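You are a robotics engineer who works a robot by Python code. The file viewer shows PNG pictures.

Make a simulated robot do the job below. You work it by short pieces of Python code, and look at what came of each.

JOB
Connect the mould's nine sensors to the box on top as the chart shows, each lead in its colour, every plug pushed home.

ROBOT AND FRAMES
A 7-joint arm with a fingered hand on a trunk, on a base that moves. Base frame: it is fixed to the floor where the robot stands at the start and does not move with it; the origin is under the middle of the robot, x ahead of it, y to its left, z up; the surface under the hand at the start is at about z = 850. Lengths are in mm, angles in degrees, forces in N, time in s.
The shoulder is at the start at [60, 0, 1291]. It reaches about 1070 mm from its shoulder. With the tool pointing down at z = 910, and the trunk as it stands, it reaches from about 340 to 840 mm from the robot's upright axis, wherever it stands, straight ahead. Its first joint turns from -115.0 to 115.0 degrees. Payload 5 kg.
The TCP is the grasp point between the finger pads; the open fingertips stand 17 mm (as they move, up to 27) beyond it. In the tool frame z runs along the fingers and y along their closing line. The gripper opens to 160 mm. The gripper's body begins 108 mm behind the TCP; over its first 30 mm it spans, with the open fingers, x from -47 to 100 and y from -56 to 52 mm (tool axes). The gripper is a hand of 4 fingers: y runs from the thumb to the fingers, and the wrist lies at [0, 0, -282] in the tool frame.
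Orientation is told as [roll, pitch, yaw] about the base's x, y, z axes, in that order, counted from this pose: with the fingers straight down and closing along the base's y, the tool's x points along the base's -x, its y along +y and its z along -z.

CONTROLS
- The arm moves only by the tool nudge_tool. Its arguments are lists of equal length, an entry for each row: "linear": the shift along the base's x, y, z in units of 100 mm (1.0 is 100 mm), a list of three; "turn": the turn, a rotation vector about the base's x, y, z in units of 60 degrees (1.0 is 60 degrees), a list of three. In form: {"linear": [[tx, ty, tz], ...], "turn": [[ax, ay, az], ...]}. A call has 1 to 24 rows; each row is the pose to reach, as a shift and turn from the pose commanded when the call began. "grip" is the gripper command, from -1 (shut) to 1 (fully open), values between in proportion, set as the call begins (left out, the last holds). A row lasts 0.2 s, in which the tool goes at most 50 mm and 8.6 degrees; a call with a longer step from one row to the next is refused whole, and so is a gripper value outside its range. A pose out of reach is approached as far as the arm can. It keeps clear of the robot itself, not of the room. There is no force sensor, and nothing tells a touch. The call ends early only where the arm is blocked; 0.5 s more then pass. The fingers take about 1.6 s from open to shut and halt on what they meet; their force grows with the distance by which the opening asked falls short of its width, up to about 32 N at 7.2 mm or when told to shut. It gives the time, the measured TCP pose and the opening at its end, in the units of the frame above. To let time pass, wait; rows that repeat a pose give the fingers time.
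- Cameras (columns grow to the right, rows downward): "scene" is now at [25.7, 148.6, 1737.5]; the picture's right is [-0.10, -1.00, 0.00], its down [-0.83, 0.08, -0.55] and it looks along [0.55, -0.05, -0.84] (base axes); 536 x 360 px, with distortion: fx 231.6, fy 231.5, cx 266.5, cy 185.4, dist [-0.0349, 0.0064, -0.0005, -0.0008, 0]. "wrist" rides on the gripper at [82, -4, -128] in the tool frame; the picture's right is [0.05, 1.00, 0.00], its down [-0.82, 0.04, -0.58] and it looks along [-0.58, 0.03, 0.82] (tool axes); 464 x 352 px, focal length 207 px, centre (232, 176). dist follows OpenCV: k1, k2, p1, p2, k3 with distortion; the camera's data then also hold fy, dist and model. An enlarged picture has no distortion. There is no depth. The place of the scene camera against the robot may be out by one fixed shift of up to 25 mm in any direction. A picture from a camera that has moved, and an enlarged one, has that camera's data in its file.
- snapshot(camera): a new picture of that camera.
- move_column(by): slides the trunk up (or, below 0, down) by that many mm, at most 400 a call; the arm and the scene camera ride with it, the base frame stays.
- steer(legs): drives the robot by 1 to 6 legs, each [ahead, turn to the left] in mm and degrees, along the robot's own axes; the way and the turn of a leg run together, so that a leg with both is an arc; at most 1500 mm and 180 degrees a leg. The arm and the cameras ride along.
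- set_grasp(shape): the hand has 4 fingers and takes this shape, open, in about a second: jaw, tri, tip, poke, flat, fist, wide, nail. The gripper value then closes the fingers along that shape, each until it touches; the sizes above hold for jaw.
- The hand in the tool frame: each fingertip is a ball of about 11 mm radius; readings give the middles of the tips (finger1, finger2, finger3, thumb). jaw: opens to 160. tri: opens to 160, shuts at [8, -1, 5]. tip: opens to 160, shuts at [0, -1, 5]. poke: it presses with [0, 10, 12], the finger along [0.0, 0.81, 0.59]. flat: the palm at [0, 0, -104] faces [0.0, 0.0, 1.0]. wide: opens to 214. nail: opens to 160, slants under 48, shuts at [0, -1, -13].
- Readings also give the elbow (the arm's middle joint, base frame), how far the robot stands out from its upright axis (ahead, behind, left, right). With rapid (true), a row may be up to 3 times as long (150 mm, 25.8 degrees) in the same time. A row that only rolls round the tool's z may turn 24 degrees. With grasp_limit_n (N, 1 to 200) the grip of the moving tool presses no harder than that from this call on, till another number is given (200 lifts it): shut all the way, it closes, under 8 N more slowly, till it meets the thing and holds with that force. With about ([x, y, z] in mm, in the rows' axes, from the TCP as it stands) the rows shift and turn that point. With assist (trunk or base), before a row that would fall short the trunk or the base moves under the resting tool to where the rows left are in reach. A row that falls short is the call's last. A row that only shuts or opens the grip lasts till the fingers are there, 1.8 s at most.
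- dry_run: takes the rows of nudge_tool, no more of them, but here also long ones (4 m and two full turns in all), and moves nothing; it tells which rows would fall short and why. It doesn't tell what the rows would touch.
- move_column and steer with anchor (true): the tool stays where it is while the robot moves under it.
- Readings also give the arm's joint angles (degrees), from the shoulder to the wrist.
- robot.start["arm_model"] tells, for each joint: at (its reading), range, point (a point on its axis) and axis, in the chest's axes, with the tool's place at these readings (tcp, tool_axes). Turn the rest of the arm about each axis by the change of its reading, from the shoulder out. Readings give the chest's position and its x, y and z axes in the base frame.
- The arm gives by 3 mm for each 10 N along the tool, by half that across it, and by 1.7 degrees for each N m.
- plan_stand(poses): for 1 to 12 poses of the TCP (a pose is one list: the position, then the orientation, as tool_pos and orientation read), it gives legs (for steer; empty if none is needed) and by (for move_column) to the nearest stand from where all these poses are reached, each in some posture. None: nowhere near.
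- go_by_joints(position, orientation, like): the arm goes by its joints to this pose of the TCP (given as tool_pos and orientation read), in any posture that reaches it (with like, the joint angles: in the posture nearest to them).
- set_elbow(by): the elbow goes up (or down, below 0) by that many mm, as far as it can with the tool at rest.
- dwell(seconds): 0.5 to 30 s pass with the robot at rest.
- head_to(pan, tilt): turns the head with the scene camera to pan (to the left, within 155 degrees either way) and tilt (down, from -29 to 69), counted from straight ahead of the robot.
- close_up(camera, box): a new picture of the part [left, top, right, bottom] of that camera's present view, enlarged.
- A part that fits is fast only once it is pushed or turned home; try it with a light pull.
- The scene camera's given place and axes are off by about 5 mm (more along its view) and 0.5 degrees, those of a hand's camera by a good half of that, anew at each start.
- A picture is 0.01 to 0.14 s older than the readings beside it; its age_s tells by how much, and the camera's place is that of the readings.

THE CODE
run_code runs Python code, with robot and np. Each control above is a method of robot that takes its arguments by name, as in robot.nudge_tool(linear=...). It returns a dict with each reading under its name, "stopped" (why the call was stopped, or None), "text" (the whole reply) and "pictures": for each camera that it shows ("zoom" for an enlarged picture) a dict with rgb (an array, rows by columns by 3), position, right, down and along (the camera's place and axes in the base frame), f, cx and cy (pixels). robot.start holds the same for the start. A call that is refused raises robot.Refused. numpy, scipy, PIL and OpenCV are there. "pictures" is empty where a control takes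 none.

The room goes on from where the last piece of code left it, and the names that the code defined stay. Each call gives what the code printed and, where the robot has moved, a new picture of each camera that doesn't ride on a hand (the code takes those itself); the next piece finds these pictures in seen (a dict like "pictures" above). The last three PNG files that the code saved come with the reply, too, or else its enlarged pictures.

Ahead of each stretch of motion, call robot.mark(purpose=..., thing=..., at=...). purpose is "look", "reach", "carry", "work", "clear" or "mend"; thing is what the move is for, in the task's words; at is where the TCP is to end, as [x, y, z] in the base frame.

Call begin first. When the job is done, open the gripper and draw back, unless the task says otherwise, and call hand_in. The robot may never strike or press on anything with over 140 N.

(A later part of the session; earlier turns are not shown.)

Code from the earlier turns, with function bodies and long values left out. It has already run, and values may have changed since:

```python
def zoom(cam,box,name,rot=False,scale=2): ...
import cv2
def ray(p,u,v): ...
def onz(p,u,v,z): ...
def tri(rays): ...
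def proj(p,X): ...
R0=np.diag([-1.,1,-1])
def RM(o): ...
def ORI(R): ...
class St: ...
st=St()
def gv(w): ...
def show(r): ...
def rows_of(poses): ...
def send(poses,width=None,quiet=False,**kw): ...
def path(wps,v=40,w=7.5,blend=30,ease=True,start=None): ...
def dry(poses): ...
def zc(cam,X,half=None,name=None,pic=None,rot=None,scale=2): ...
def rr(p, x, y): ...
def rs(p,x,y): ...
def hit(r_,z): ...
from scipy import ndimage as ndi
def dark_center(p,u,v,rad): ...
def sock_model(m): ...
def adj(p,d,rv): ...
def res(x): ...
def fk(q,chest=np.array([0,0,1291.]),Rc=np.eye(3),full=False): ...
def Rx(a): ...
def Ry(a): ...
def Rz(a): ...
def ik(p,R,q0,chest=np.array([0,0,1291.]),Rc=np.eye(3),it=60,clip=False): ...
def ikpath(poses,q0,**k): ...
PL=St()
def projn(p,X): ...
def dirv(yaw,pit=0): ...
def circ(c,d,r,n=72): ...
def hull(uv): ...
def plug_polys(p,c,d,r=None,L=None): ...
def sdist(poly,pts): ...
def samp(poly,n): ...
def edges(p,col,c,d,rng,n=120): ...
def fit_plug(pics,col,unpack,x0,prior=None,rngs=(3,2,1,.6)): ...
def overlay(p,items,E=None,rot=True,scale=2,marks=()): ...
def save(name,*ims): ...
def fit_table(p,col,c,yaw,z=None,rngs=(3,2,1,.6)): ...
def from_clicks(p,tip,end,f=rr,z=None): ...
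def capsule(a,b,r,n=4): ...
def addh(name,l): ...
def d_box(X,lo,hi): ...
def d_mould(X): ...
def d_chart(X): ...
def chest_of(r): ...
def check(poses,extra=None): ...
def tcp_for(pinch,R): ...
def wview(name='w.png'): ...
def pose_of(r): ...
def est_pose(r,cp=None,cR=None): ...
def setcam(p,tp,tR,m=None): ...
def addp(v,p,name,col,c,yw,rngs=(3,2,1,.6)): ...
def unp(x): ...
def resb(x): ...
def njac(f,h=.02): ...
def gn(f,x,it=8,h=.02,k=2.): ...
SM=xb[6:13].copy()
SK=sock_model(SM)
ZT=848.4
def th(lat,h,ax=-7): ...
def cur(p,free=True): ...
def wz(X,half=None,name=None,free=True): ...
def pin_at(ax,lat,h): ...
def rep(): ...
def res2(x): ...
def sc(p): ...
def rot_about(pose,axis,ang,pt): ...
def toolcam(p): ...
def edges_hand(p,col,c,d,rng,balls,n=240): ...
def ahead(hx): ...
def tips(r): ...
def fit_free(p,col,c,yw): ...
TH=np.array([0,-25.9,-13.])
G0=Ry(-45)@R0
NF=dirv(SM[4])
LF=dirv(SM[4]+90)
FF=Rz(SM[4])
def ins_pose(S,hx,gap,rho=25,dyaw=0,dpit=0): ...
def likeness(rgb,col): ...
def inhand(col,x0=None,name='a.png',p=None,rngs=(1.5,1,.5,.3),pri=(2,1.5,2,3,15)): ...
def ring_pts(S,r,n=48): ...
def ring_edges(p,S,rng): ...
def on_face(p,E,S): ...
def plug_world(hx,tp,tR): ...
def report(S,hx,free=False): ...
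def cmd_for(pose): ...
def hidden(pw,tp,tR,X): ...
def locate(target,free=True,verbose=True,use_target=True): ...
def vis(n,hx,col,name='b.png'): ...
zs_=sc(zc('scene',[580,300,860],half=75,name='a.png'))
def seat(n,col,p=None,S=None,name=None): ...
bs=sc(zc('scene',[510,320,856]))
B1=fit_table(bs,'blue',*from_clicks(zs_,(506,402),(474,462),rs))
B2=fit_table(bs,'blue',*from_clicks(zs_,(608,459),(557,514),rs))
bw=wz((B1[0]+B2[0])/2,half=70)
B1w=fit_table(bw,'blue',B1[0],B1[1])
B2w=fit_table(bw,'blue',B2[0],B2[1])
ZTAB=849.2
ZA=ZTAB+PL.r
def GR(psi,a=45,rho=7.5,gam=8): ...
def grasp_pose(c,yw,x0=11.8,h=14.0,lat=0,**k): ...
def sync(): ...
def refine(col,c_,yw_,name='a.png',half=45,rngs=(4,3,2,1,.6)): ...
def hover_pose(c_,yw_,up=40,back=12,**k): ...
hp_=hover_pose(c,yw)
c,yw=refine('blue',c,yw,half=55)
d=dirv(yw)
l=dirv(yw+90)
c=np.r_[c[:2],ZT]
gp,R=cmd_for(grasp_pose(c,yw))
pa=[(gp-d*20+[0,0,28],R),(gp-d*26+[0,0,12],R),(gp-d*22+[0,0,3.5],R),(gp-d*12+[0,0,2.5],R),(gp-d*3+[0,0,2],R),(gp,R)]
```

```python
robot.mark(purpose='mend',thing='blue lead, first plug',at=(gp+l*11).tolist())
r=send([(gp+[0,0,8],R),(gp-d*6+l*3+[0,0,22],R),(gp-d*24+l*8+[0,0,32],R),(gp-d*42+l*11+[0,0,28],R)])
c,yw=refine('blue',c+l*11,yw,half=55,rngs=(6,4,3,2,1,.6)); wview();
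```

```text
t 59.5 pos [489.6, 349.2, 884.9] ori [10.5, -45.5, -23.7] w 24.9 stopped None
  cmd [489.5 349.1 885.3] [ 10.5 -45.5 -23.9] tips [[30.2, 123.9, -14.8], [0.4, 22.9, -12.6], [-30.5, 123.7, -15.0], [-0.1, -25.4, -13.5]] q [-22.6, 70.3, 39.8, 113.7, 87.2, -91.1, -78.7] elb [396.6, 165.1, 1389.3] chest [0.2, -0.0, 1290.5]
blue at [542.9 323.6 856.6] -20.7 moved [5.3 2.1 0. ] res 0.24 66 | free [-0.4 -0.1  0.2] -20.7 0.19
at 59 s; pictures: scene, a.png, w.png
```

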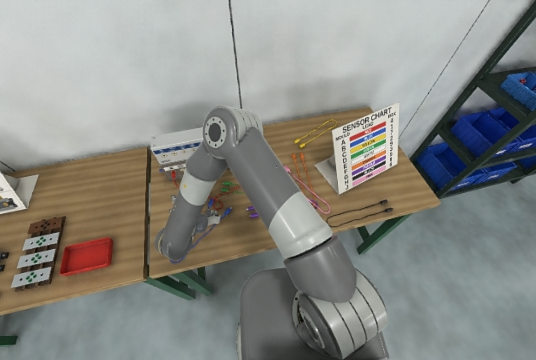

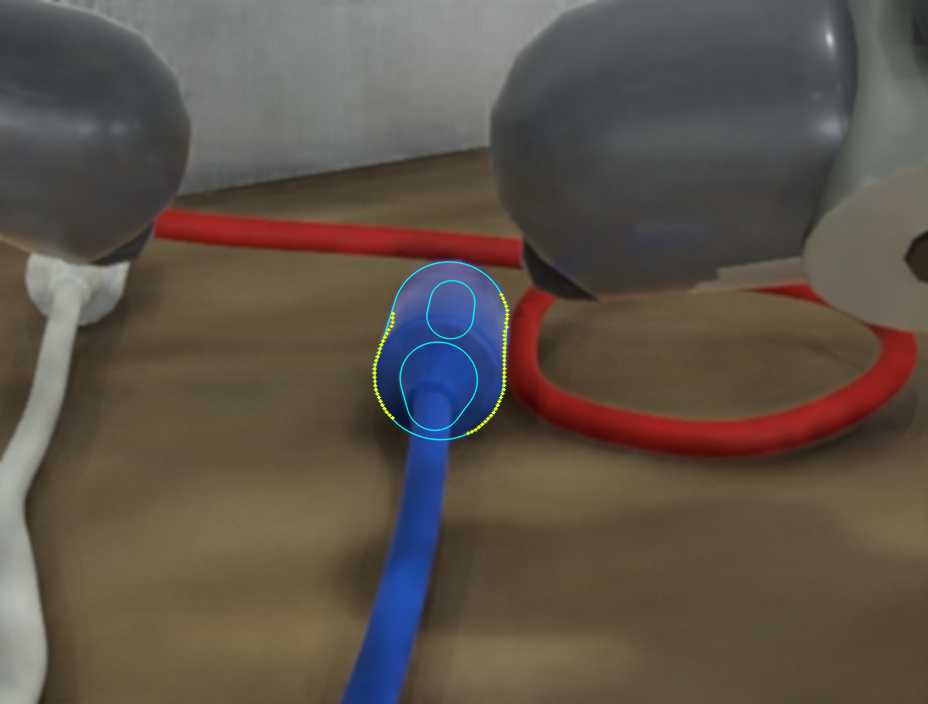

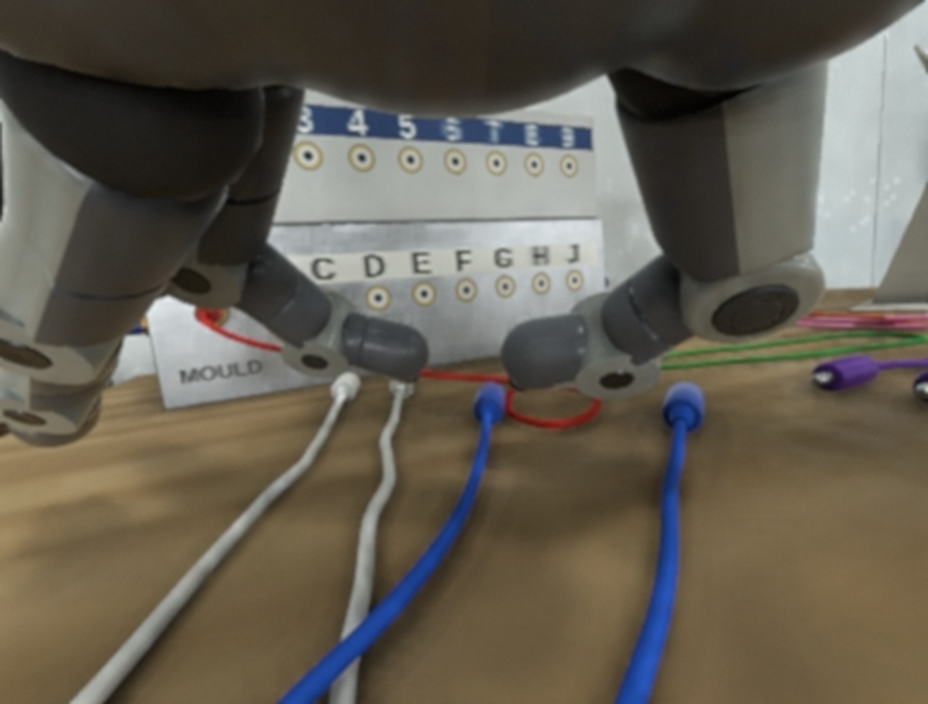

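```python
sync(); d=dirv(yw); l=dirv(yw+90); c=np.r_[c[:2],ZT]
gp,R=cmd_for(grasp_pose(c,yw))
robot.mark(purpose='reach',thing='blue lead, first plug',at=gp.tolist())
pa=[(gp-d*44+[0,0,12],R),(gp-d*42+[0,0,2],R),(gp-d*34+[0,0,.8],R),(gp-d*20+[0,0,.8],R),(gp-d*6+[0,0,.8],R),(gp+d*8-l*1.5+[0,0,.8],R),(gp+d*8-l*1.5+[0,0,.8],R),(gp+[0,0,.5],R)]
r=send(pa); rep()
k5=wz(c+[0,0,10],half=55,free=False); q=fit_table(k5,'blue',c,yw); print((q[0]-c)@Rz(yw),q[1],q[3:]); save('a.png',overlay(k5,[(q[0],dirv(q[1]))]))
```

```text
t 61.5 pos [532.9, 330.8, 857.8] ori [10.5, -45.7, -20.3] w 24.9 stopped None
  cmd [532.5 331.3 858.1] [ 10.6 -45.5 -20.4] tips [[30.2, 123.9, -14.8], [0.4, 22.9, -12.6], [-30.5, 123.7, -15.0], [-0.1, -25.4, -13.5]] q [-17.6, 73.3, 37.4, 111.6, 76.5, -86.1, -83.9] elb [414.2, 138.8, 1373.5] chest [0.2, 0.7, 1292.6]
off [0.4 0.4 0.9] rot [-0.11, -0.2, -0.07]
tips [[-60.6, 122.7, 14.8], [-24.4, 24.0, 21.8], [-18.3, 122.7, 58.4], [-18.0, -23.6, 16.7]]
[0.3 3.7 8.2] -19.18741707934442 (0.18919525306170107, 53)
at 61 s; pictures: scene, a.png
```

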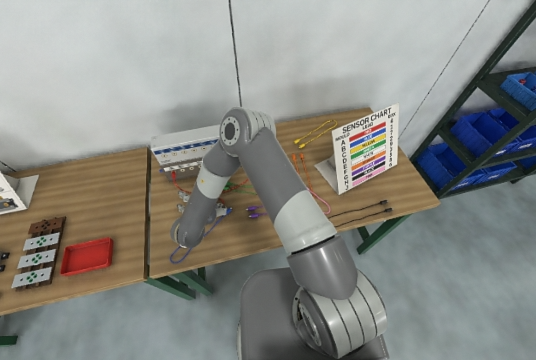

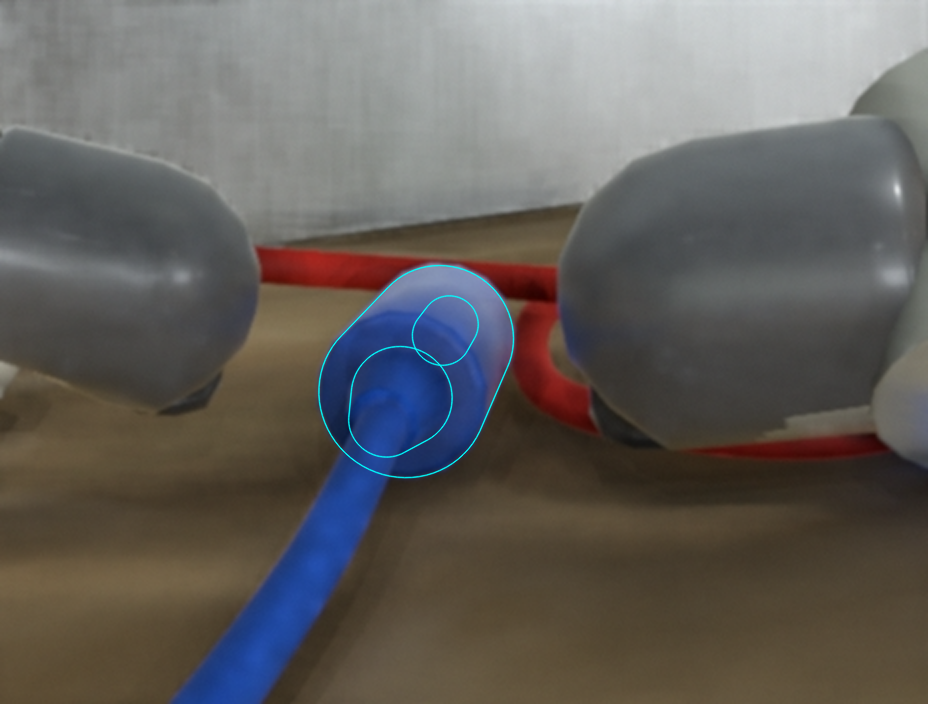

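```python
gp=gp+l*3.5+[0,0,-.8]; c=c+l*3.7
r=send([(gp,R),(gp,R)],quiet=True)
r=send([(gp,R)],width=0,grasp_limit_n=8); rep()
HX0=np.array([11.8,-5.2,0,-8,0])
hx=inhand('blue',HX0,rngs=(3,2,1,.5,.3),pri=(4,2,3,6,10)); print(ahead(hx))
```

```text
t 64.0 pos [532.0, 336.0, 857.7] ori [11.2, -45.6, -20.7] w 4.2 stopped None
  cmd [533.7 334.6 856.8] [ 10.6 -45.5 -20.4] tips [[31.0, 118.2, -8.9], [0.5, 12.8, -11.3], [-29.1, 114.0, -6.9], [-0.1, -17.1, -12.8]] q [-17.7, 73.6, 37.4, 111.3, 76.0, -85.7, -83.7] elb [416.0, 138.4, 1373.9] chest [-0.1, 0.7, 1292.7]
off [-1.8  0.5  1. ] rot [0.36, 0.0, 0.02]
tips [[-58.6, 118.0, 9.4], [-24.3, 14.2, 18.6], [-14.5, 114.3, 50.4], [-20.8, -15.5, 16.0]]
in hand [41.82, -4.77, -4.21, -15.95, 30.51] sd [1.32, 0.22, 0.63, 2.51, 4.67] res 0.63 66
[-95.7, -42.5, -37.5, -33.9]
at 64 s; pictures: scene, a.png
```

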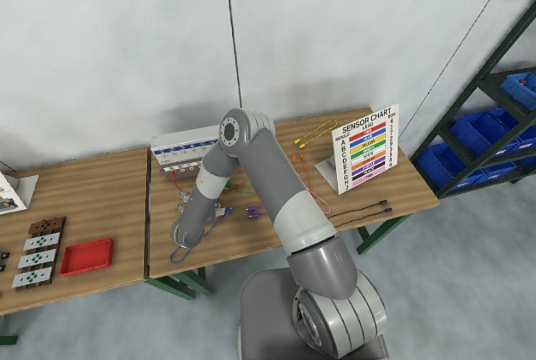

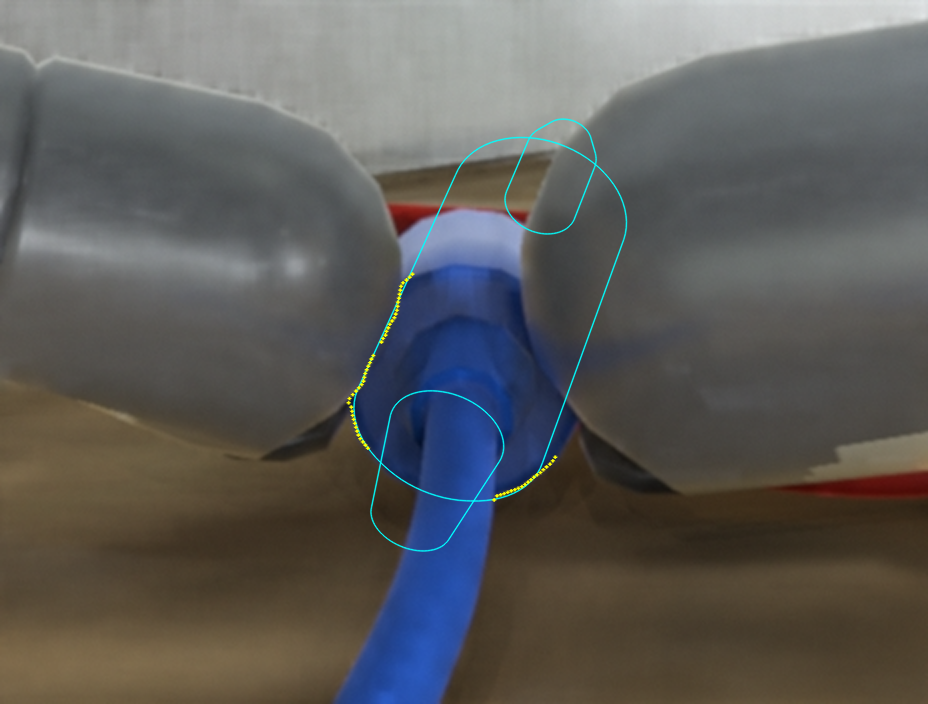

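```python
def _lk(rgb,col):
    x=cv2.GaussianBlur(rgb.astype(np.float32),(0,0),.7)+6; Rr,G,B=x[...,0],x[...,1],x[...,2]; sg=lambda t:1/(1+np.exp(-np.clip(t/.035,-30,30)))
    rg=np.log(Rr/G); gb=np.log(G/B); v=np.log(x.mean(2))
    if col=='white': return sg(.2-(rg+gb))*sg(.2+(rg+gb))*sg(.15-abs(rg))*sg(v-np.log(130))
    if col=='black': return sg((np.log(62)-v)/2)*sg(.25-abs(rg+gb))
    return dict(orange=lambda:sg(rg-.28)*sg(gb-.08)*sg(1.1-rg)*sg(gb-.25*rg),green=lambda:sg(-rg-.1)*sg(gb+.03),yellow=lambda:sg(gb-.5)*sg(.33-rg)*sg(rg+.2),
      blue=lambda:sg(.1-rg)*sg(-gb-.17),purple=lambda:sg(-gb-.15)*sg(rg-.03)*sg(-gb-rg+.02),pink=lambda:sg(rg-.15)*sg(-gb+.02)*sg(rg+gb+.04),red=lambda:sg(rg-.28)*sg(.35*rg+.03-abs(gb)))[col]()
hx=inhand('blue',[16,-3,-.5,0,0],rngs=(1.5,1,.5,.3),pri=(4,2,3,6,10)); print(ahead(hx))
```

```text
in hand [24.84, -3.44, -3.19, -2.33, 3.12] sd [1.15, 0.07, 0.27, 0.28, 0.5] res 0.74 97
[-61.3, -36.0, -15.1, -34.0]
at 64 s; pictures: a.png
```

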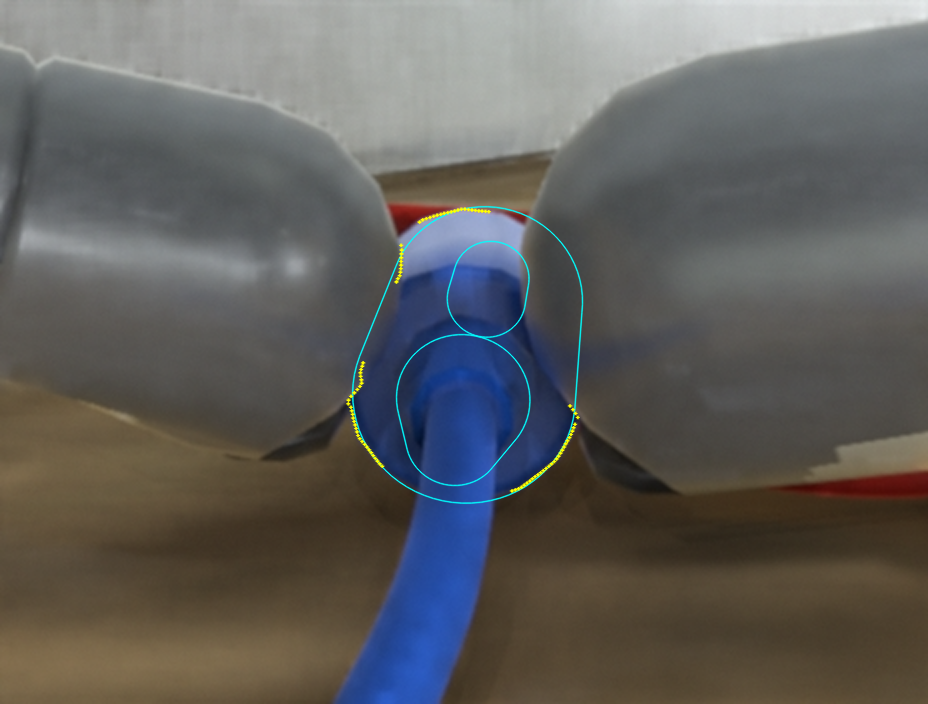

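```python
RV=7.46
def rim(c_,d_,ax,ph,r=RV):
    e2=np.cross([0,0,1.],d_); e2/=np.linalg.norm(e2); e3=np.cross(d_,e2); t=np.radians(ph+np.arange(16)*22.5)
    return c_+d_*ax+r*(np.cos(t)[:,None]*e3+np.sin(t)[:,None]*e2)
def rim_pts(c_,d_,ax,angs,r=PL.r):
    e2=np.cross([0,0,1.],d_); e2/=np.linalg.norm(e2); e3=np.cross(d_,e2); t=np.radians(angs)
    U=np.cos(t)[:,None]*e3+np.sin(t)[:,None]*e2; return c_+d_*ax+r*U,U
def arc_edges(p,col,c_,d_,ax,angs,rng,mode,balls,marg):
    X,U=rim_pts(c_,d_,ax,angs); t=np.arange(-rng-.5,rng+.51,.025); out=[]; tr=[]; K=16; H,Wd=p['blur'].shape[:2]
    for x,u in zip(X,U):
        uv=projn(p,x+t[:,None]*u)-.5
        if uv.min()<0 or uv[:,0].max()>Wd-1 or uv[:,1].max()>H-1: continue
        cl=np.stack([ndi.map_coordinates(p['blur'][...,j],[uv[:,1],uv[:,0]],order=1) for j in range(3)],1); ker=np.r_[-np.ones(K),0,np.ones(K)]/K
        lg=np.log(cl+12); g=np.linalg.norm(np.stack([np.convolve(lg[:,j],ker,'same') for j in range(3)],1),axis=1)
        if mode=='out':
            k=np.convolve(ndi.map_coordinates(p['like'],[uv[:,1],uv[:,0]],order=1),ker,'same'); k=np.minimum(k,.6)+np.minimum(g,1)*.3*(k>.15); th=.35
        else: k=-np.convolve(lg.mean(1),ker,'same'); th=.06
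        k[:K+1]=0;k[-K-1:]=0; i=np.argmax(k*(1-.25*np.abs(t)/rng))
        if k[i]<th: continue
        ci,co=cl[i-K],cl[i+K]; f=(cl[i-K:i+K+1]-co)@(ci-co)/max(((ci-co)**2).sum(),1e-6); tt=t[i-K]+.025*(np.clip(f,0,1).sum()-.5)
        out.append(projn(p,x+tt*u)[0])
    E=np.array(out).reshape(-1,2)
    if marg is not None and len(E):
        for Xb,rad in balls:
            v=Xb-p['position']; v/=np.linalg.norm(v); E=E[sdist(hull(projn(p,circ(Xb,v,rad+marg))),E)>0]
            if not len(E): break
    return E
def inhand(col,x0=None,name='a.png',p=None,rngs=(1.5,.8,.4),pri=(3,2,3,5,10),verbose=True):
    if p is None:
        pw=robot.snapshot(camera='wrist')['pictures']['wrist']; u,v=projn(toolcam(pw),G0@np.array([2,-3,-6.]))[0]
        p=robot.close_up(camera='wrist',box=[u-38.7,v-29.4,u+38.7,v+29.4])['pictures']['zoom']
    p=toolcam({k:v for k,v in p.items() if not k.startswith('like')}); ft=st.last['fingertips']; balls=[(G0@ft[1],10.6),(G0@ft[3],12.3)]
    p['like']=likeness(p['rgb'],col); p['blur']=cv2.GaussianBlur(p['rgb'].astype(np.float32),(0,0),.7)
    x=np.r_[np.array(x0 if x0 is not None else HX0,float)[:5],0]; xp=x[:5].copy(); AXR=PL.L/2-.5
    for it,rg in enumerate(rngs):
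        c_,d_=x[:3],dirv(x[3],x[4]); low=np.r_[np.arange(98,262,3.)]
        Eb=arc_edges(p,col,c_,d_,-AXR,low,rg,'out',balls,None)
        Et=arc_edges(p,col,c_,d_,-AXR,np.arange(-33,34,3.),rg,'in',balls,1.) if it else np.zeros((0,2))
        Ef=arc_edges(p,col,c_,d_,AXR,np.arange(-45,46,2.),rg*1.3,'out',balls,1.)
        Er=np.r_[Eb,Et]; wr=np.r_[np.ones(len(Eb)),np.ones(len(Et))*.7]
        def f(x):
            c_,d_=x[:3],dirv(x[3],x[4]); s=max(1,rg*2.5)
            return np.r_[sdist(hull(projn(p,rim(c_,d_,-AXR,x[5]))),Er)*wr/s if len(Er) else [],sdist(hull(projn(p,rim(c_,d_,AXR,x[5]))),Ef)/s if len(Ef) else [],(x[:5]-xp)/pri,x[5]/200]
        best=None
        for ph in((0,7.5,15) if it==1 else (x[5],)):
            xx,sd,rs_=gn(f,np.r_[x[:5],ph],it=6,h=.03,k=.4); cst=np.minimum(np.abs(rs_),1).sum()
            if best is None or cst<best[0]: best=(cst,xx,sd,rs_)
        _,x,sd,rs_=best
    c_,d_=x[:3],dirv(x[3],x[4]); im=overlay(p,[],np.r_[Er,Ef],marks=[rim(c_,d_,-AXR,x[5]),rim(c_,d_,AXR,x[5])])
    if name: save(name,im)
    if verbose: print('in hand',x[:5].round(2).tolist(),'sd',sd[:5].round(2).tolist(),'res',round(float(np.median(np.abs(rs_))),2),len(Eb),len(Et),len(Ef))
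    st.hp=p; st.him=im
    return x[:5]
hx=inhand('blue',[15,-3,-.8,0,0]); print(ahead(hx))
```

```text
in hand [14.31, -2.95, -0.9, 0.62, -1.56] sd [0.44, 0.05, 0.1, 0.23, 0.15] res 0.15 42 13 27
[-43.6, -25.5, -0.9, -25.2]
at 64 s; pictures: a.png
```

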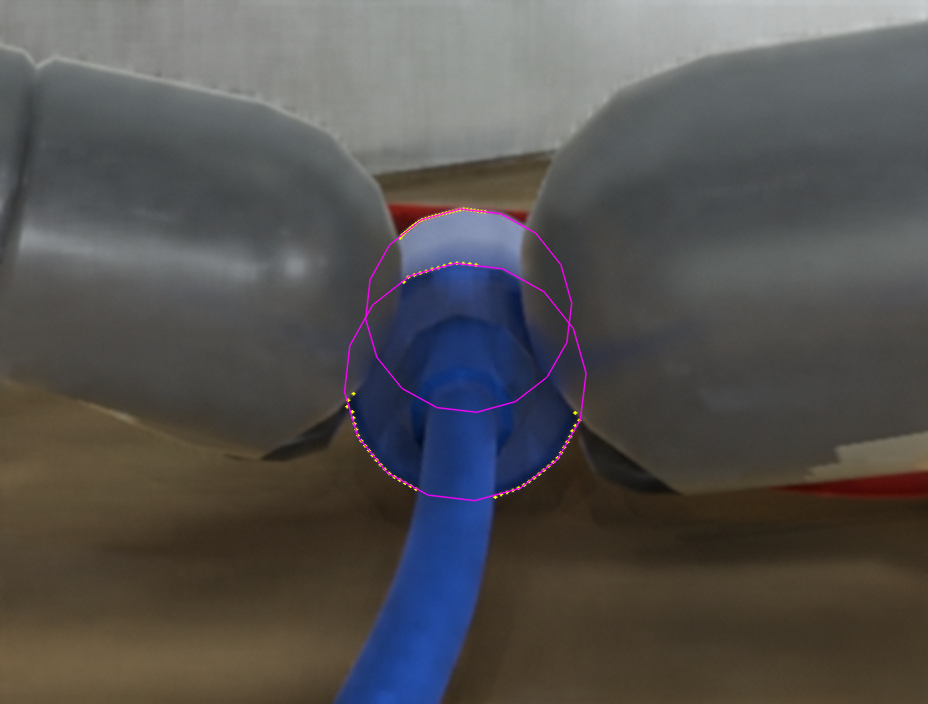

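```python
import inspect
_inh=inhand
BALLSHIFT=np.array([0,-.9,0])
def inhand(col,x0=None,**k):
    keep=st.last; st.last=dict(keep); st.last['fingertips']=[np.array(t)+BALLSHIFT for t in keep['fingertips']]
    try: return _inh(col,x0,**k)
    finally: st.last=keep
robot.mark(purpose='carry',thing='blue lead to mould socket B',at=(SK['B']-NF*30).tolist())
pa=[(gp-d*2+[0,0,4],R),(gp-d*12+[0,0,12],R),(gp-d*24+[0,0,22],R),(gp-d*30+l*6+[0,0,42],R),(gp-d*28+l*20+[0,0,62],R)]
r=send(pa,grasp_limit_n=200)
hx=inhand('blue',hx); print(ahead(hx)); wview();
```

```text
t 65.5 pos [514.7, 364.4, 919.2] ori [10.7, -45.5, -20.5] w 0.6 stopped None
  cmd [514.6 363.2 918.8] [ 10.6 -45.5 -20.4] tips [[29.9, 94.3, 4.8], [0.0, 12.1, -10.1], [-29.4, 94.6, 5.6], [-0.1, -16.8, -12.1]] q [-19.1, 66.8, 42.7, 114.0, 85.2, -88.0, -86.4] elb [399.0, 146.8, 1416.1] chest [0.5, 0.6, 1290.2]
in hand [15.27, -2.67, -1.44, 3.71, -1.3] sd [0.45, 0.06, 0.1, 0.29, 0.15] res 0.13 40 12 24
[-29.0, -24.4, 12.5, -26.3]
at 66 s; pictures: scene, a.png, w.png
```

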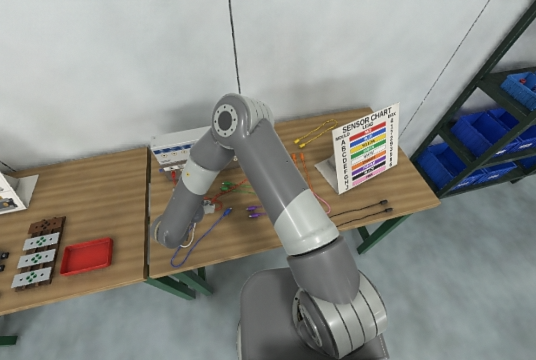

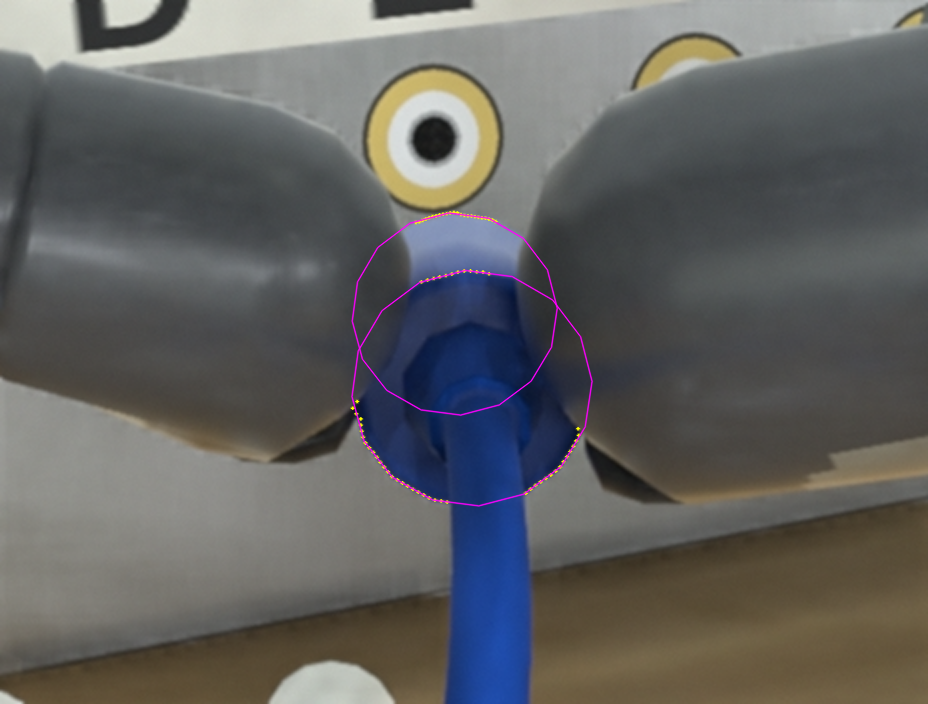

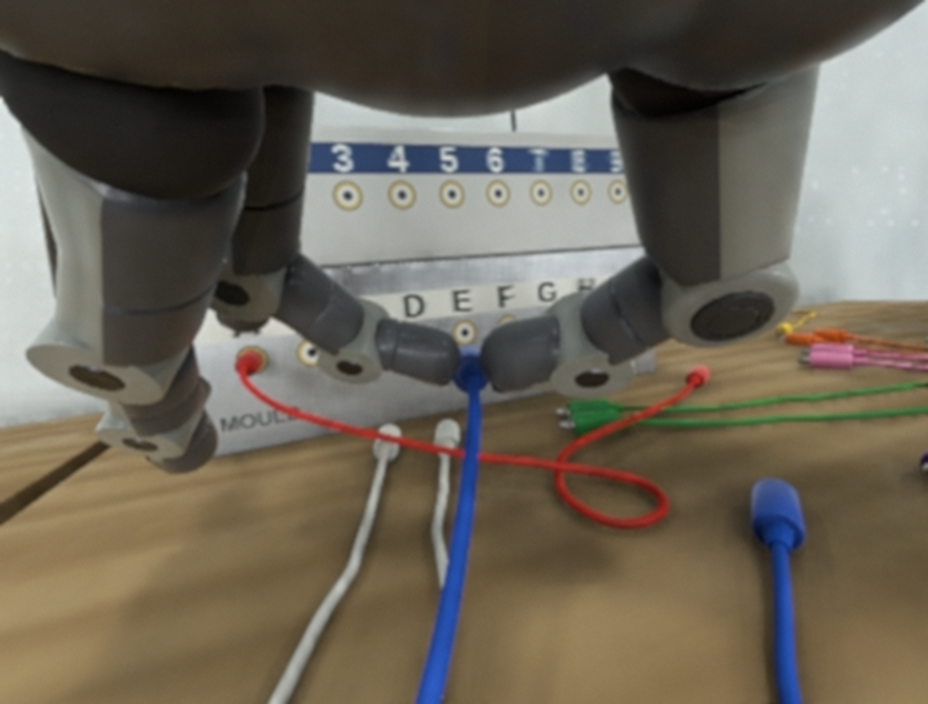

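```python
def carry(n,col,hx,via=(),rho=25,dyaw=2,gap=18,v=32,dist=30):
    p1,R1=ins_pose(SK[n]+SOFFS,hx,gap,rho=rho,dyaw=dyaw)
    pa=path(list(via)+[(p1-NF*dist+[0,0,10],R1),(p1,R1)],v=v,w=6.5,blend=30)
    b=check(pa)
    if b['mould'][0]<2 or b['chart'][0]<10 or b['table'][0]<1: print('NOT RUN'); return hx,None
    r=send(pa); h=inhand(col,hx); S=locate(n); report(S,h,True); sync(); print('ahead',ahead(h)); wview()
    return h,S
SOFFS=FF@np.array([1.2,-.9,1.0])
hx,S=carry('B','blue',hx,rho=20)
```

```text
clearance {'table': (52.1, 'th', 5), 'mould': (37.5, 'f3', 5), 'chart': (381.2, 'arm', 5)} rows 6
every row is in reach

t 67.2 pos [628.7, 438.8, 916.4] ori [27.4, -41.3, -12.1] w 0.5 stopped None
  cmd [628.8 438.7 916.5] [ 27.3 -41.6 -12.1] tips [[29.9, 94.3, 4.8], [-0.7, 10.9, -10.9], [-29.4, 94.6, 5.6], [-0.1, -16.8, -12.1]] q [-6.5, 71.7, 44.4, 103.1, 49.2, -57.0, -105.8] elb [432.1, 69.8, 1385.3] chest [0.6, -0.1, 1292.3]
in hand [15.21, -2.75, -1.39, 4.03, -0.67] sd [0.5, 0.09, 0.11, 0.42, 0.17] res 0.08 41 9 17
socket B shift [0.75, -0.56, 0.32, 0.04, -0.1, 0.26] sd [0.28, 0.07, 0.06] {'B': (13, [-0.6, 0.4]), '1': (18, [-0.7, 0.2]), '2': (39, [-0.6, 0.2]), 'G': (48, [1.0, 0.5])}
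tip-socket (in,left,up) [-17.6  -0.5   1.1] yaw 2.1 pitch 0.6 give [-0.  -0.1  0.2] [0.08, 0.11, -0.01] w 0.5
ahead [-28.6, -24.3, 13.3, -26.2]
at 67 s; pictures: scene, a.png, w.png
```

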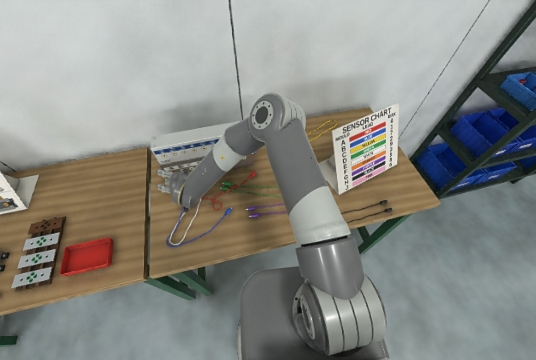

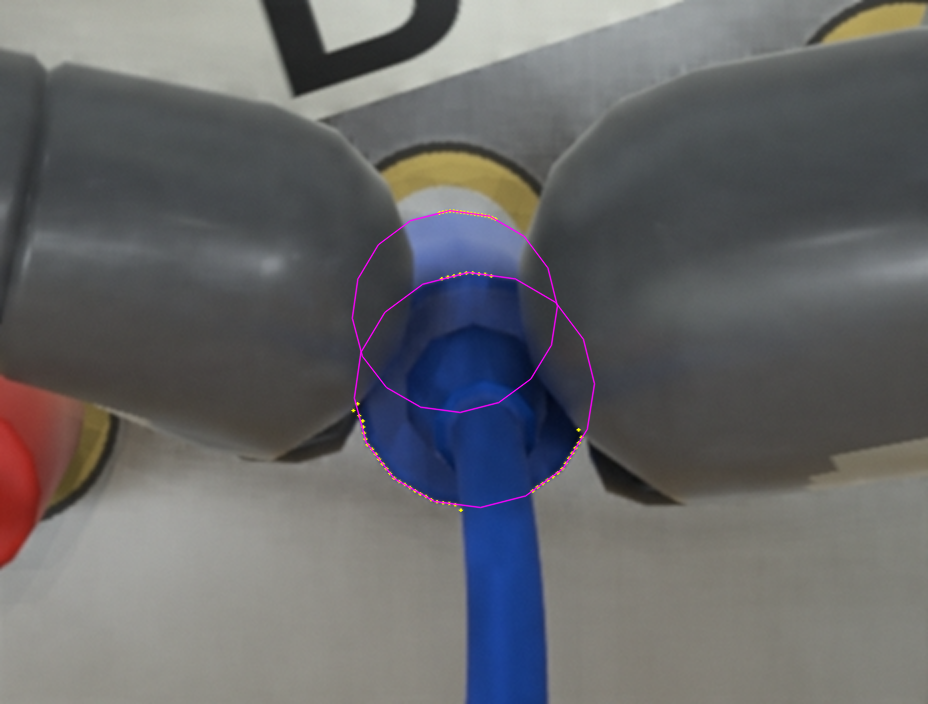

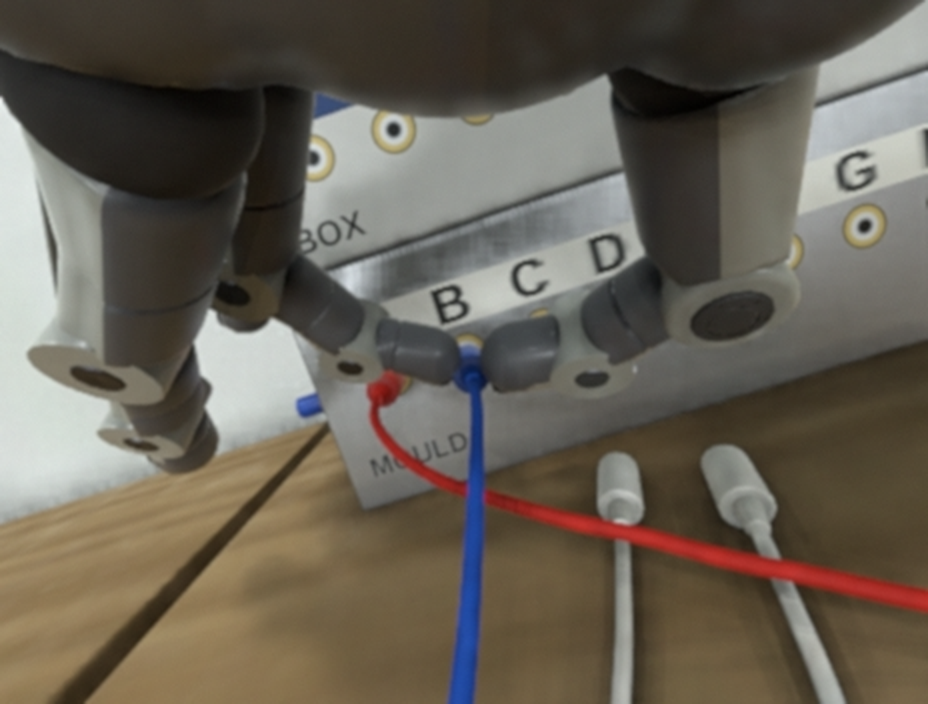

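```python
def tilted(hx,dl,piv=12.):
    """the plug's pose in the hand after it has hinged nose-down by dl about the nails"""
    N=hx[:3]-dirv(hx[3],hx[4])*piv; return np.r_[N+dirv(hx[3],hx[4]-dl)*piv,hx[3],hx[4]-dl]
def ipose(S,hx,gap,dl,rho,dy):
    """dy: turn of the plug about the rolled upright axis, which takes the spare finger back"""
    h=tilted(hx,dl); Ph=Rz(h[3])@Ry(-h[4]); Rw=FF@Rx(rho)@Rz(dy)@Ph.T
    tip=h[:3]+dirv(h[3],h[4])*(PL.L/2+PL.pin-3)
    return S-NF*(gap+3)-Rw@tip,Rw@G0
def f3gap(pose,S):
    X=pose[0]+pose[1]@st.last['fingertips'][2]; return ((S-X)@NF-11).round(1),((X-S)@LF).round(0)
rho=20
seq=[(10,0,3.5),(4,0,5),(0,0,5),(-2.5,0,5),(-4,2,5),(-4.7,7,4),(-5.2,12,3.3),(-5.7,17,2.8),(-6,20,2.5)]
pa=[cmd_for(ipose(S,hx,g,dl,rho,dy)) for g,dl,dy in seq]
print([f3gap(p,S) for p in pa], f3gap(ipose(S,hx,-10,20,rho,2.5),S)); check(pa+[ipose(S,hx,-10,20,rho,2.5)])
robot.mark(purpose='work',thing='blue plug into mould socket B',at=ipose(S,hx,-10,20,rho,2.5)[0].tolist())
r=send(pa[:5]); h=vis('B',hx,'blue',name='a.png')
```

```text
[(np.float64(12.6), np.float64(84.0)), (np.float64(9.1), np.float64(84.0)), (np.float64(5.1), np.float64(84.0)), (np.float64(2.6), np.float64(84.0)), (np.float64(1.8), np.float64(83.0)), (np.float64(1.2), np.float64(83.0)), (np.float64(1.5), np.float64(82.0)), (np.float64(2.4), np.float64(81.0)), (np.float64(2.9), np.float64(81.0))] (np.float64(-1.2), np.float64(81.0))
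clearance {'table': (20.0, 'cam', 8), 'mould': (24.9, 'f3', 9), 'chart': (354.3, 'arm', 8)} rows 10
every row is in reach

t 68.6 pos [649.2, 441.4, 915.2] ori [28.8, -44.2, -10.9] w 0.5 stopped None
  cmd [650.2 441.  914.7] [ 28.7 -44.4 -11.1] tips [[29.9, 94.3, 4.8], [-0.2, 11.2, -9.8], [-29.4, 94.6, 5.6], [-0.1, -16.8, -12.1]] q [-5.6, 73.9, 44.0, 100.7, 43.2, -56.2, -106.4] elb [434.3, 64.2, 1371.7] chest [0.1, 0.4, 1294.3]
in hand [14.72, -2.96, -1.6, 2.9, -1.89] sd [0.5, 0.08, 0.11, 0.37, 0.16] res 0.15 41 9 19
   tip-socket [2.3 0.1 0.1] yaw 3.6 pitch 2.0 give by sight [-2.   0.9 -0.3] by reading [-1.   0.6  0.9] w 0.5
at 69 s; pictures: scene, a.png
```

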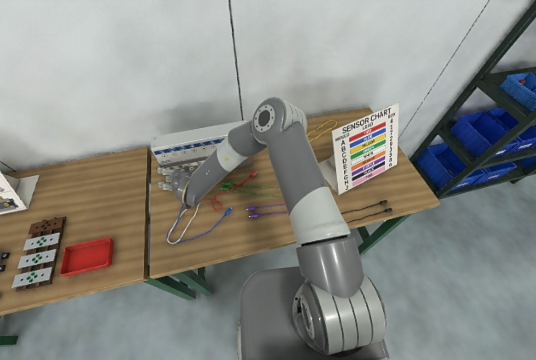

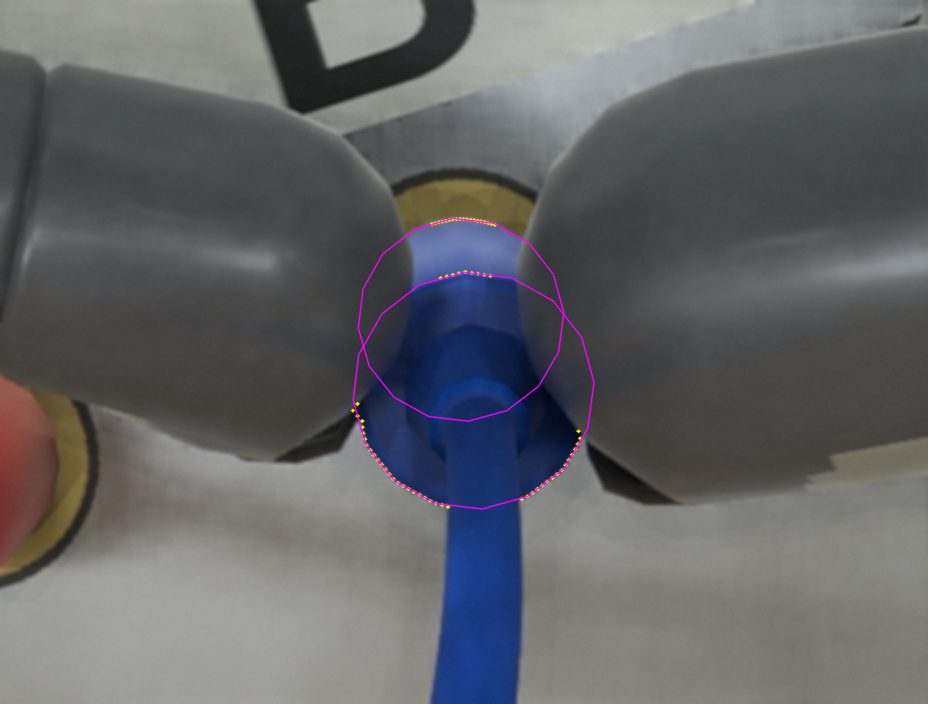

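```python
r=send(pa[5:7]); h=vis('B',tilted(hx,12),'blue',name='a.png')
```

```text
t 69.2 pos [650.4, 443.1, 914.8] ori [35.2, -51.8, -20.8] w 0.4 stopped None
  cmd [651.1 442.3 914.5] [ 35.3 -52.1 -21. ] tips [[29.9, 94.3, 4.8], [0.0, 11.0, -11.4], [-29.4, 94.6, 5.6], [-0.1, -16.8, -12.1]] q [-7.9, 78.7, 44.1, 100.4, 41.3, -72.9, -95.1] elb [436.4, 81.4, 1338.8] chest [0.3, 0.9, 1294.3]
in hand [14.77, -3.47, -3.68, 1.29, -10.11] sd [0.56, 0.1, 0.13, 0.46, 0.16] res 0.22 39 8 15
   tip-socket [ 4.1 -1.3 -0.2] yaw -0.2 pitch 2.5 give by sight [-1.7  1.  -0.8] by reading [-0.4  1.   1.1] w 0.4
at 69 s; pictures: scene, a.png
```

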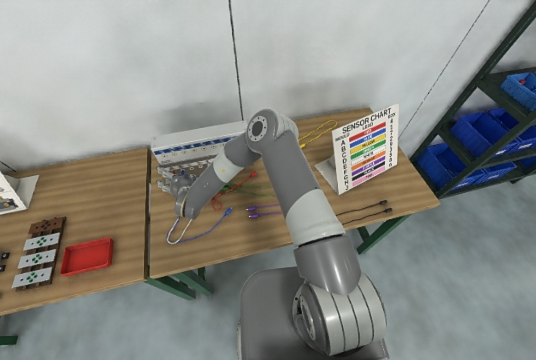

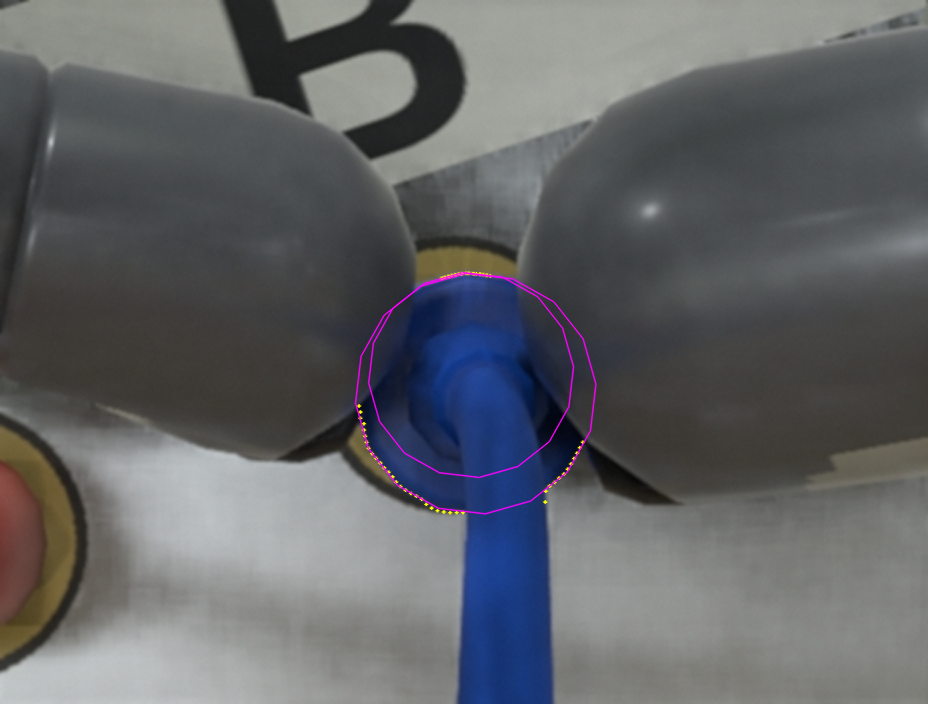

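```python
def rear(n,col,hx,name='a.png'):
    """middle of the plug's rear rim from the socket: 27.9 mm out when home"""
    pw=robot.snapshot(camera='wrist')['pictures']['wrist']; u,v=projn(toolcam(pw),G0@np.array([2,-3,-6.]))[0]
    p=toolcam(robot.close_up(camera='wrist',box=[u-38.7,v-29.4,u+38.7,v+29.4])['pictures']['zoom']); st.hp=p
    S=locate(n,free=False,verbose=False,use_target=False); Rw=st.tR@G0.T; d_=Rw.T@NF
    ft=st.last['fingertips']; balls=[(G0@(ft[1]+BALLSHIFT),10.6),(G0@(ft[3]+BALLSHIFT),12.3)]
    p['like']=likeness(p['rgb'],col); p['blur']=cv2.GaussianBlur(p['rgb'].astype(np.float32),(0,0),.7)
    x=np.r_[hx[:3]-dirv(hx[3],hx[4])*(PL.L/2-.5),0]; xp=x[:3].copy(); elev=np.degrees(np.arcsin(-((x[:3]-p['position'])/np.linalg.norm(x[:3]-p['position']))[2]))+np.degrees(np.arcsin(d_[2]))
    for it,rg in enumerate((1.2,.6,.4)):
        Eb=arc_edges(p,col,x[:3],d_,0,np.arange(98,262,3.) if elev>-4 else np.r_[np.arange(95,135,2.),np.arange(225,265,2.)],rg,'out',balls,None)
        Et=arc_edges(p,col,x[:3],d_,0,np.arange(-33,34,2.),rg,'out' if elev<3.5 else 'in',balls,1.); E=np.r_[Eb,Et]
        f=lambda x:np.r_[sdist(hull(projn(p,rim(x[:3],d_,0,x[3]))),E)/max(1,rg*2.5),(x[:3]-xp)/3,x[3]/200]
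        x,sd,rs_=gn(f,x,it=6,h=.03,k=.4)
    v=(st.tp+Rw@x[:3]-S)@FF
    print('   rear in hand',x[:3],'res %.2f'%np.median(np.abs(rs_)),len(Eb),len(Et),'| from socket',v,'| give by sight',(st.tp-S+SK[n]-st.p)@FF,'w',st.last['width'],'f3',f3gap((st.tp,st.tR),S)[0])
    if name: save(name,overlay(p,[],E,marks=[rim(x[:3],d_,0,x[3])]))
    return v
r=send(pa[7:],quiet=True); rear('B','blue',hx)
for g in(-9,-12,-14.7):
    r=send([cmd_for(ipose(S,hx,g,20,rho,2.5))],quiet=True); rear('B','blue',hx,name='b.png')
```

```text
rear in hand [ 0.6 -3.8 -1. ] res 0.21 22 13 | from socket [-33.2  -0.6  -2.3] | give by sight [-1.7  1.1 -1.2] w 0.0 f3 4.1
   rear in hand [ 0.8 -3.8 -1. ] res 0.30 23 13 | from socket [-32.6  -0.1  -2.6] | give by sight [-4.2  1.6 -1.6] w 0.1 f3 3.5
   rear in hand [ 1.2 -3.7 -1.1] res 0.26 28 13 | from socket [-31.2  -0.   -2.5] | give by sight [-6.2  1.7 -1.6] w 0.2 f3 2.4
   rear in hand [ 0.7 -3.7 -1. ] res 0.27 24 13 | from socket [-29.    0.1  -2.1] | give by sight [-6.2  1.7 -1.1] w 0.4 f3 -0.2
at 72 s; pictures: scene, a.png, b.png
```

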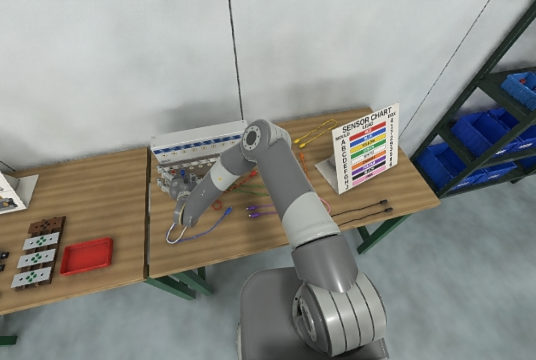

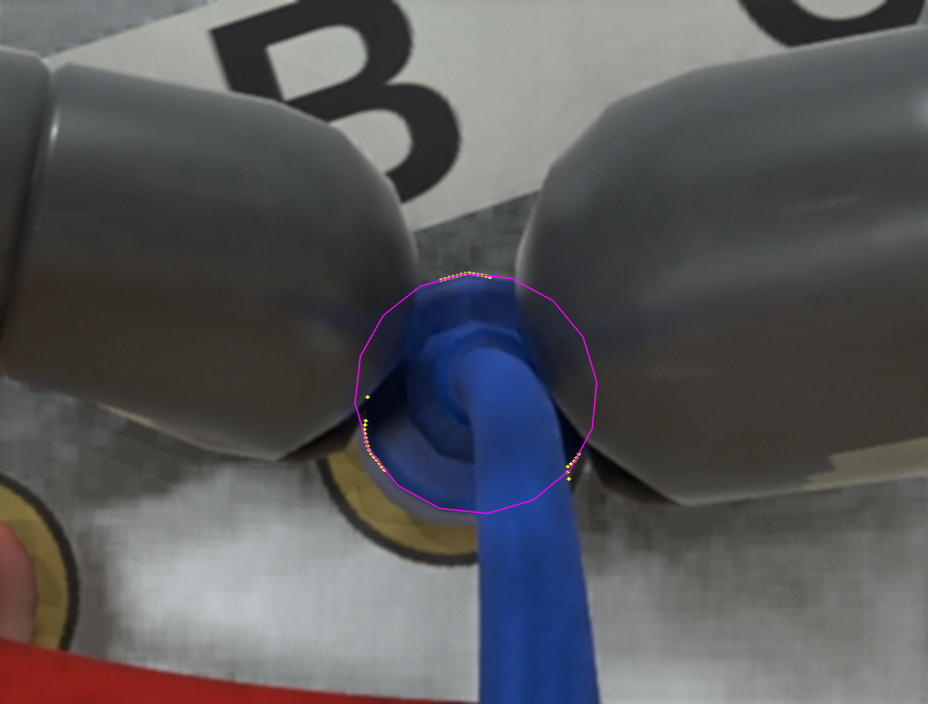

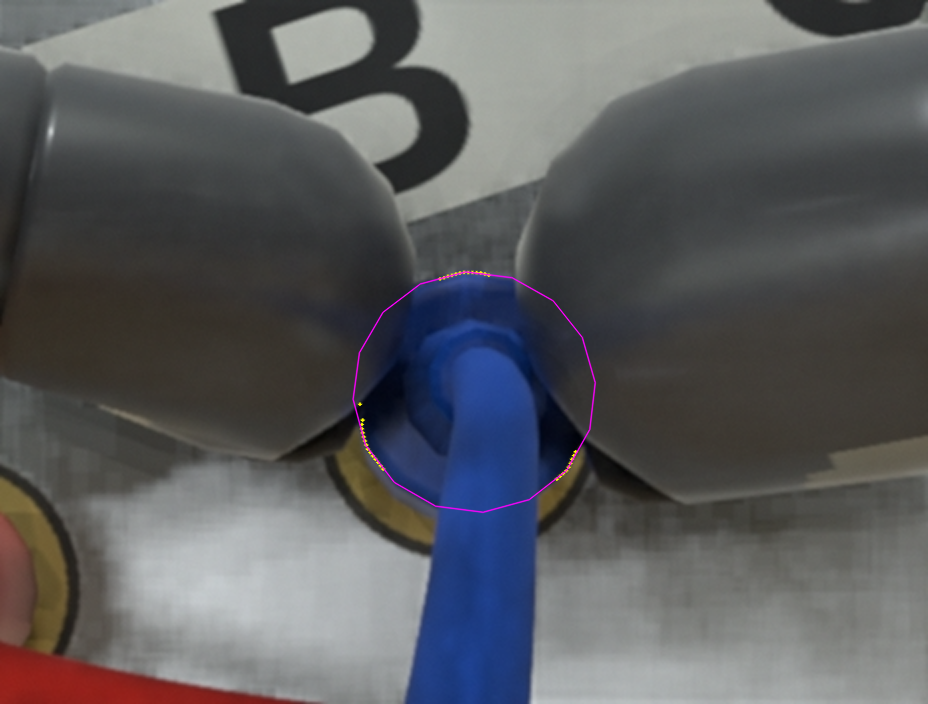

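```python
for g in(-16.5,-18):
    p_,R_=cmd_for(ipose(S,hx,g,20,rho,2.5)); r=send([(p_+[0,0,1.3],R_)],quiet=True); v=rear('B','blue',hx,name='b.png')
```

```text
rear in hand [ 0.7 -3.7 -1. ] res 0.27 22 13 | from socket [-28.    0.   -1.8] | give by sight [-7.   1.6 -2.1] w 0.4 f3 -0.8
   rear in hand [ 1.  -3.6 -1. ] res 0.19 24 13 | from socket [-27.3  -0.   -1.8] | give by sight [-8.1  1.5 -2.2] w 0.5 f3 -1.0
at 73 s; pictures: scene, b.png
```

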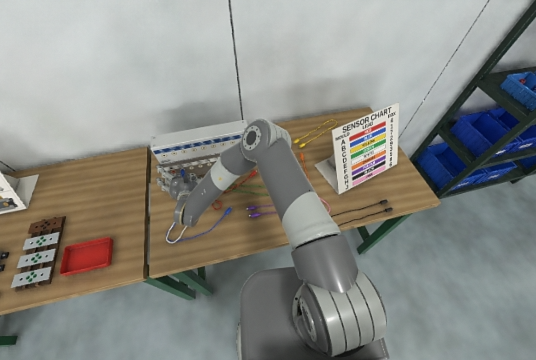

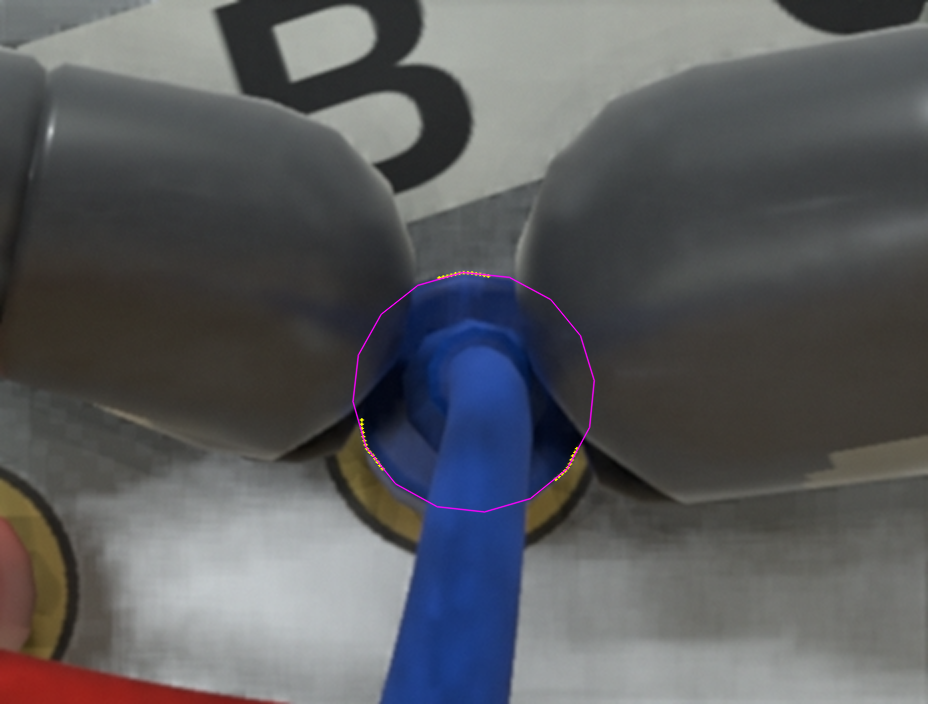

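```python
pp=st.p.copy()
r=send([(pp-NF*4,st.R),(pp-NF*9,st.R)],quiet=True); v=rear('B','blue',hx,name='b.png')
```

```text
rear in hand [ 0.8 -3.5 -1.4] res 0.22 23 18 | from socket [-27.6  -0.6  -0.5] | give by sight [ 0.6  0.8 -0.5] w 0.0 f3 -0.6
at 73 s; pictures: scene, b.png
```

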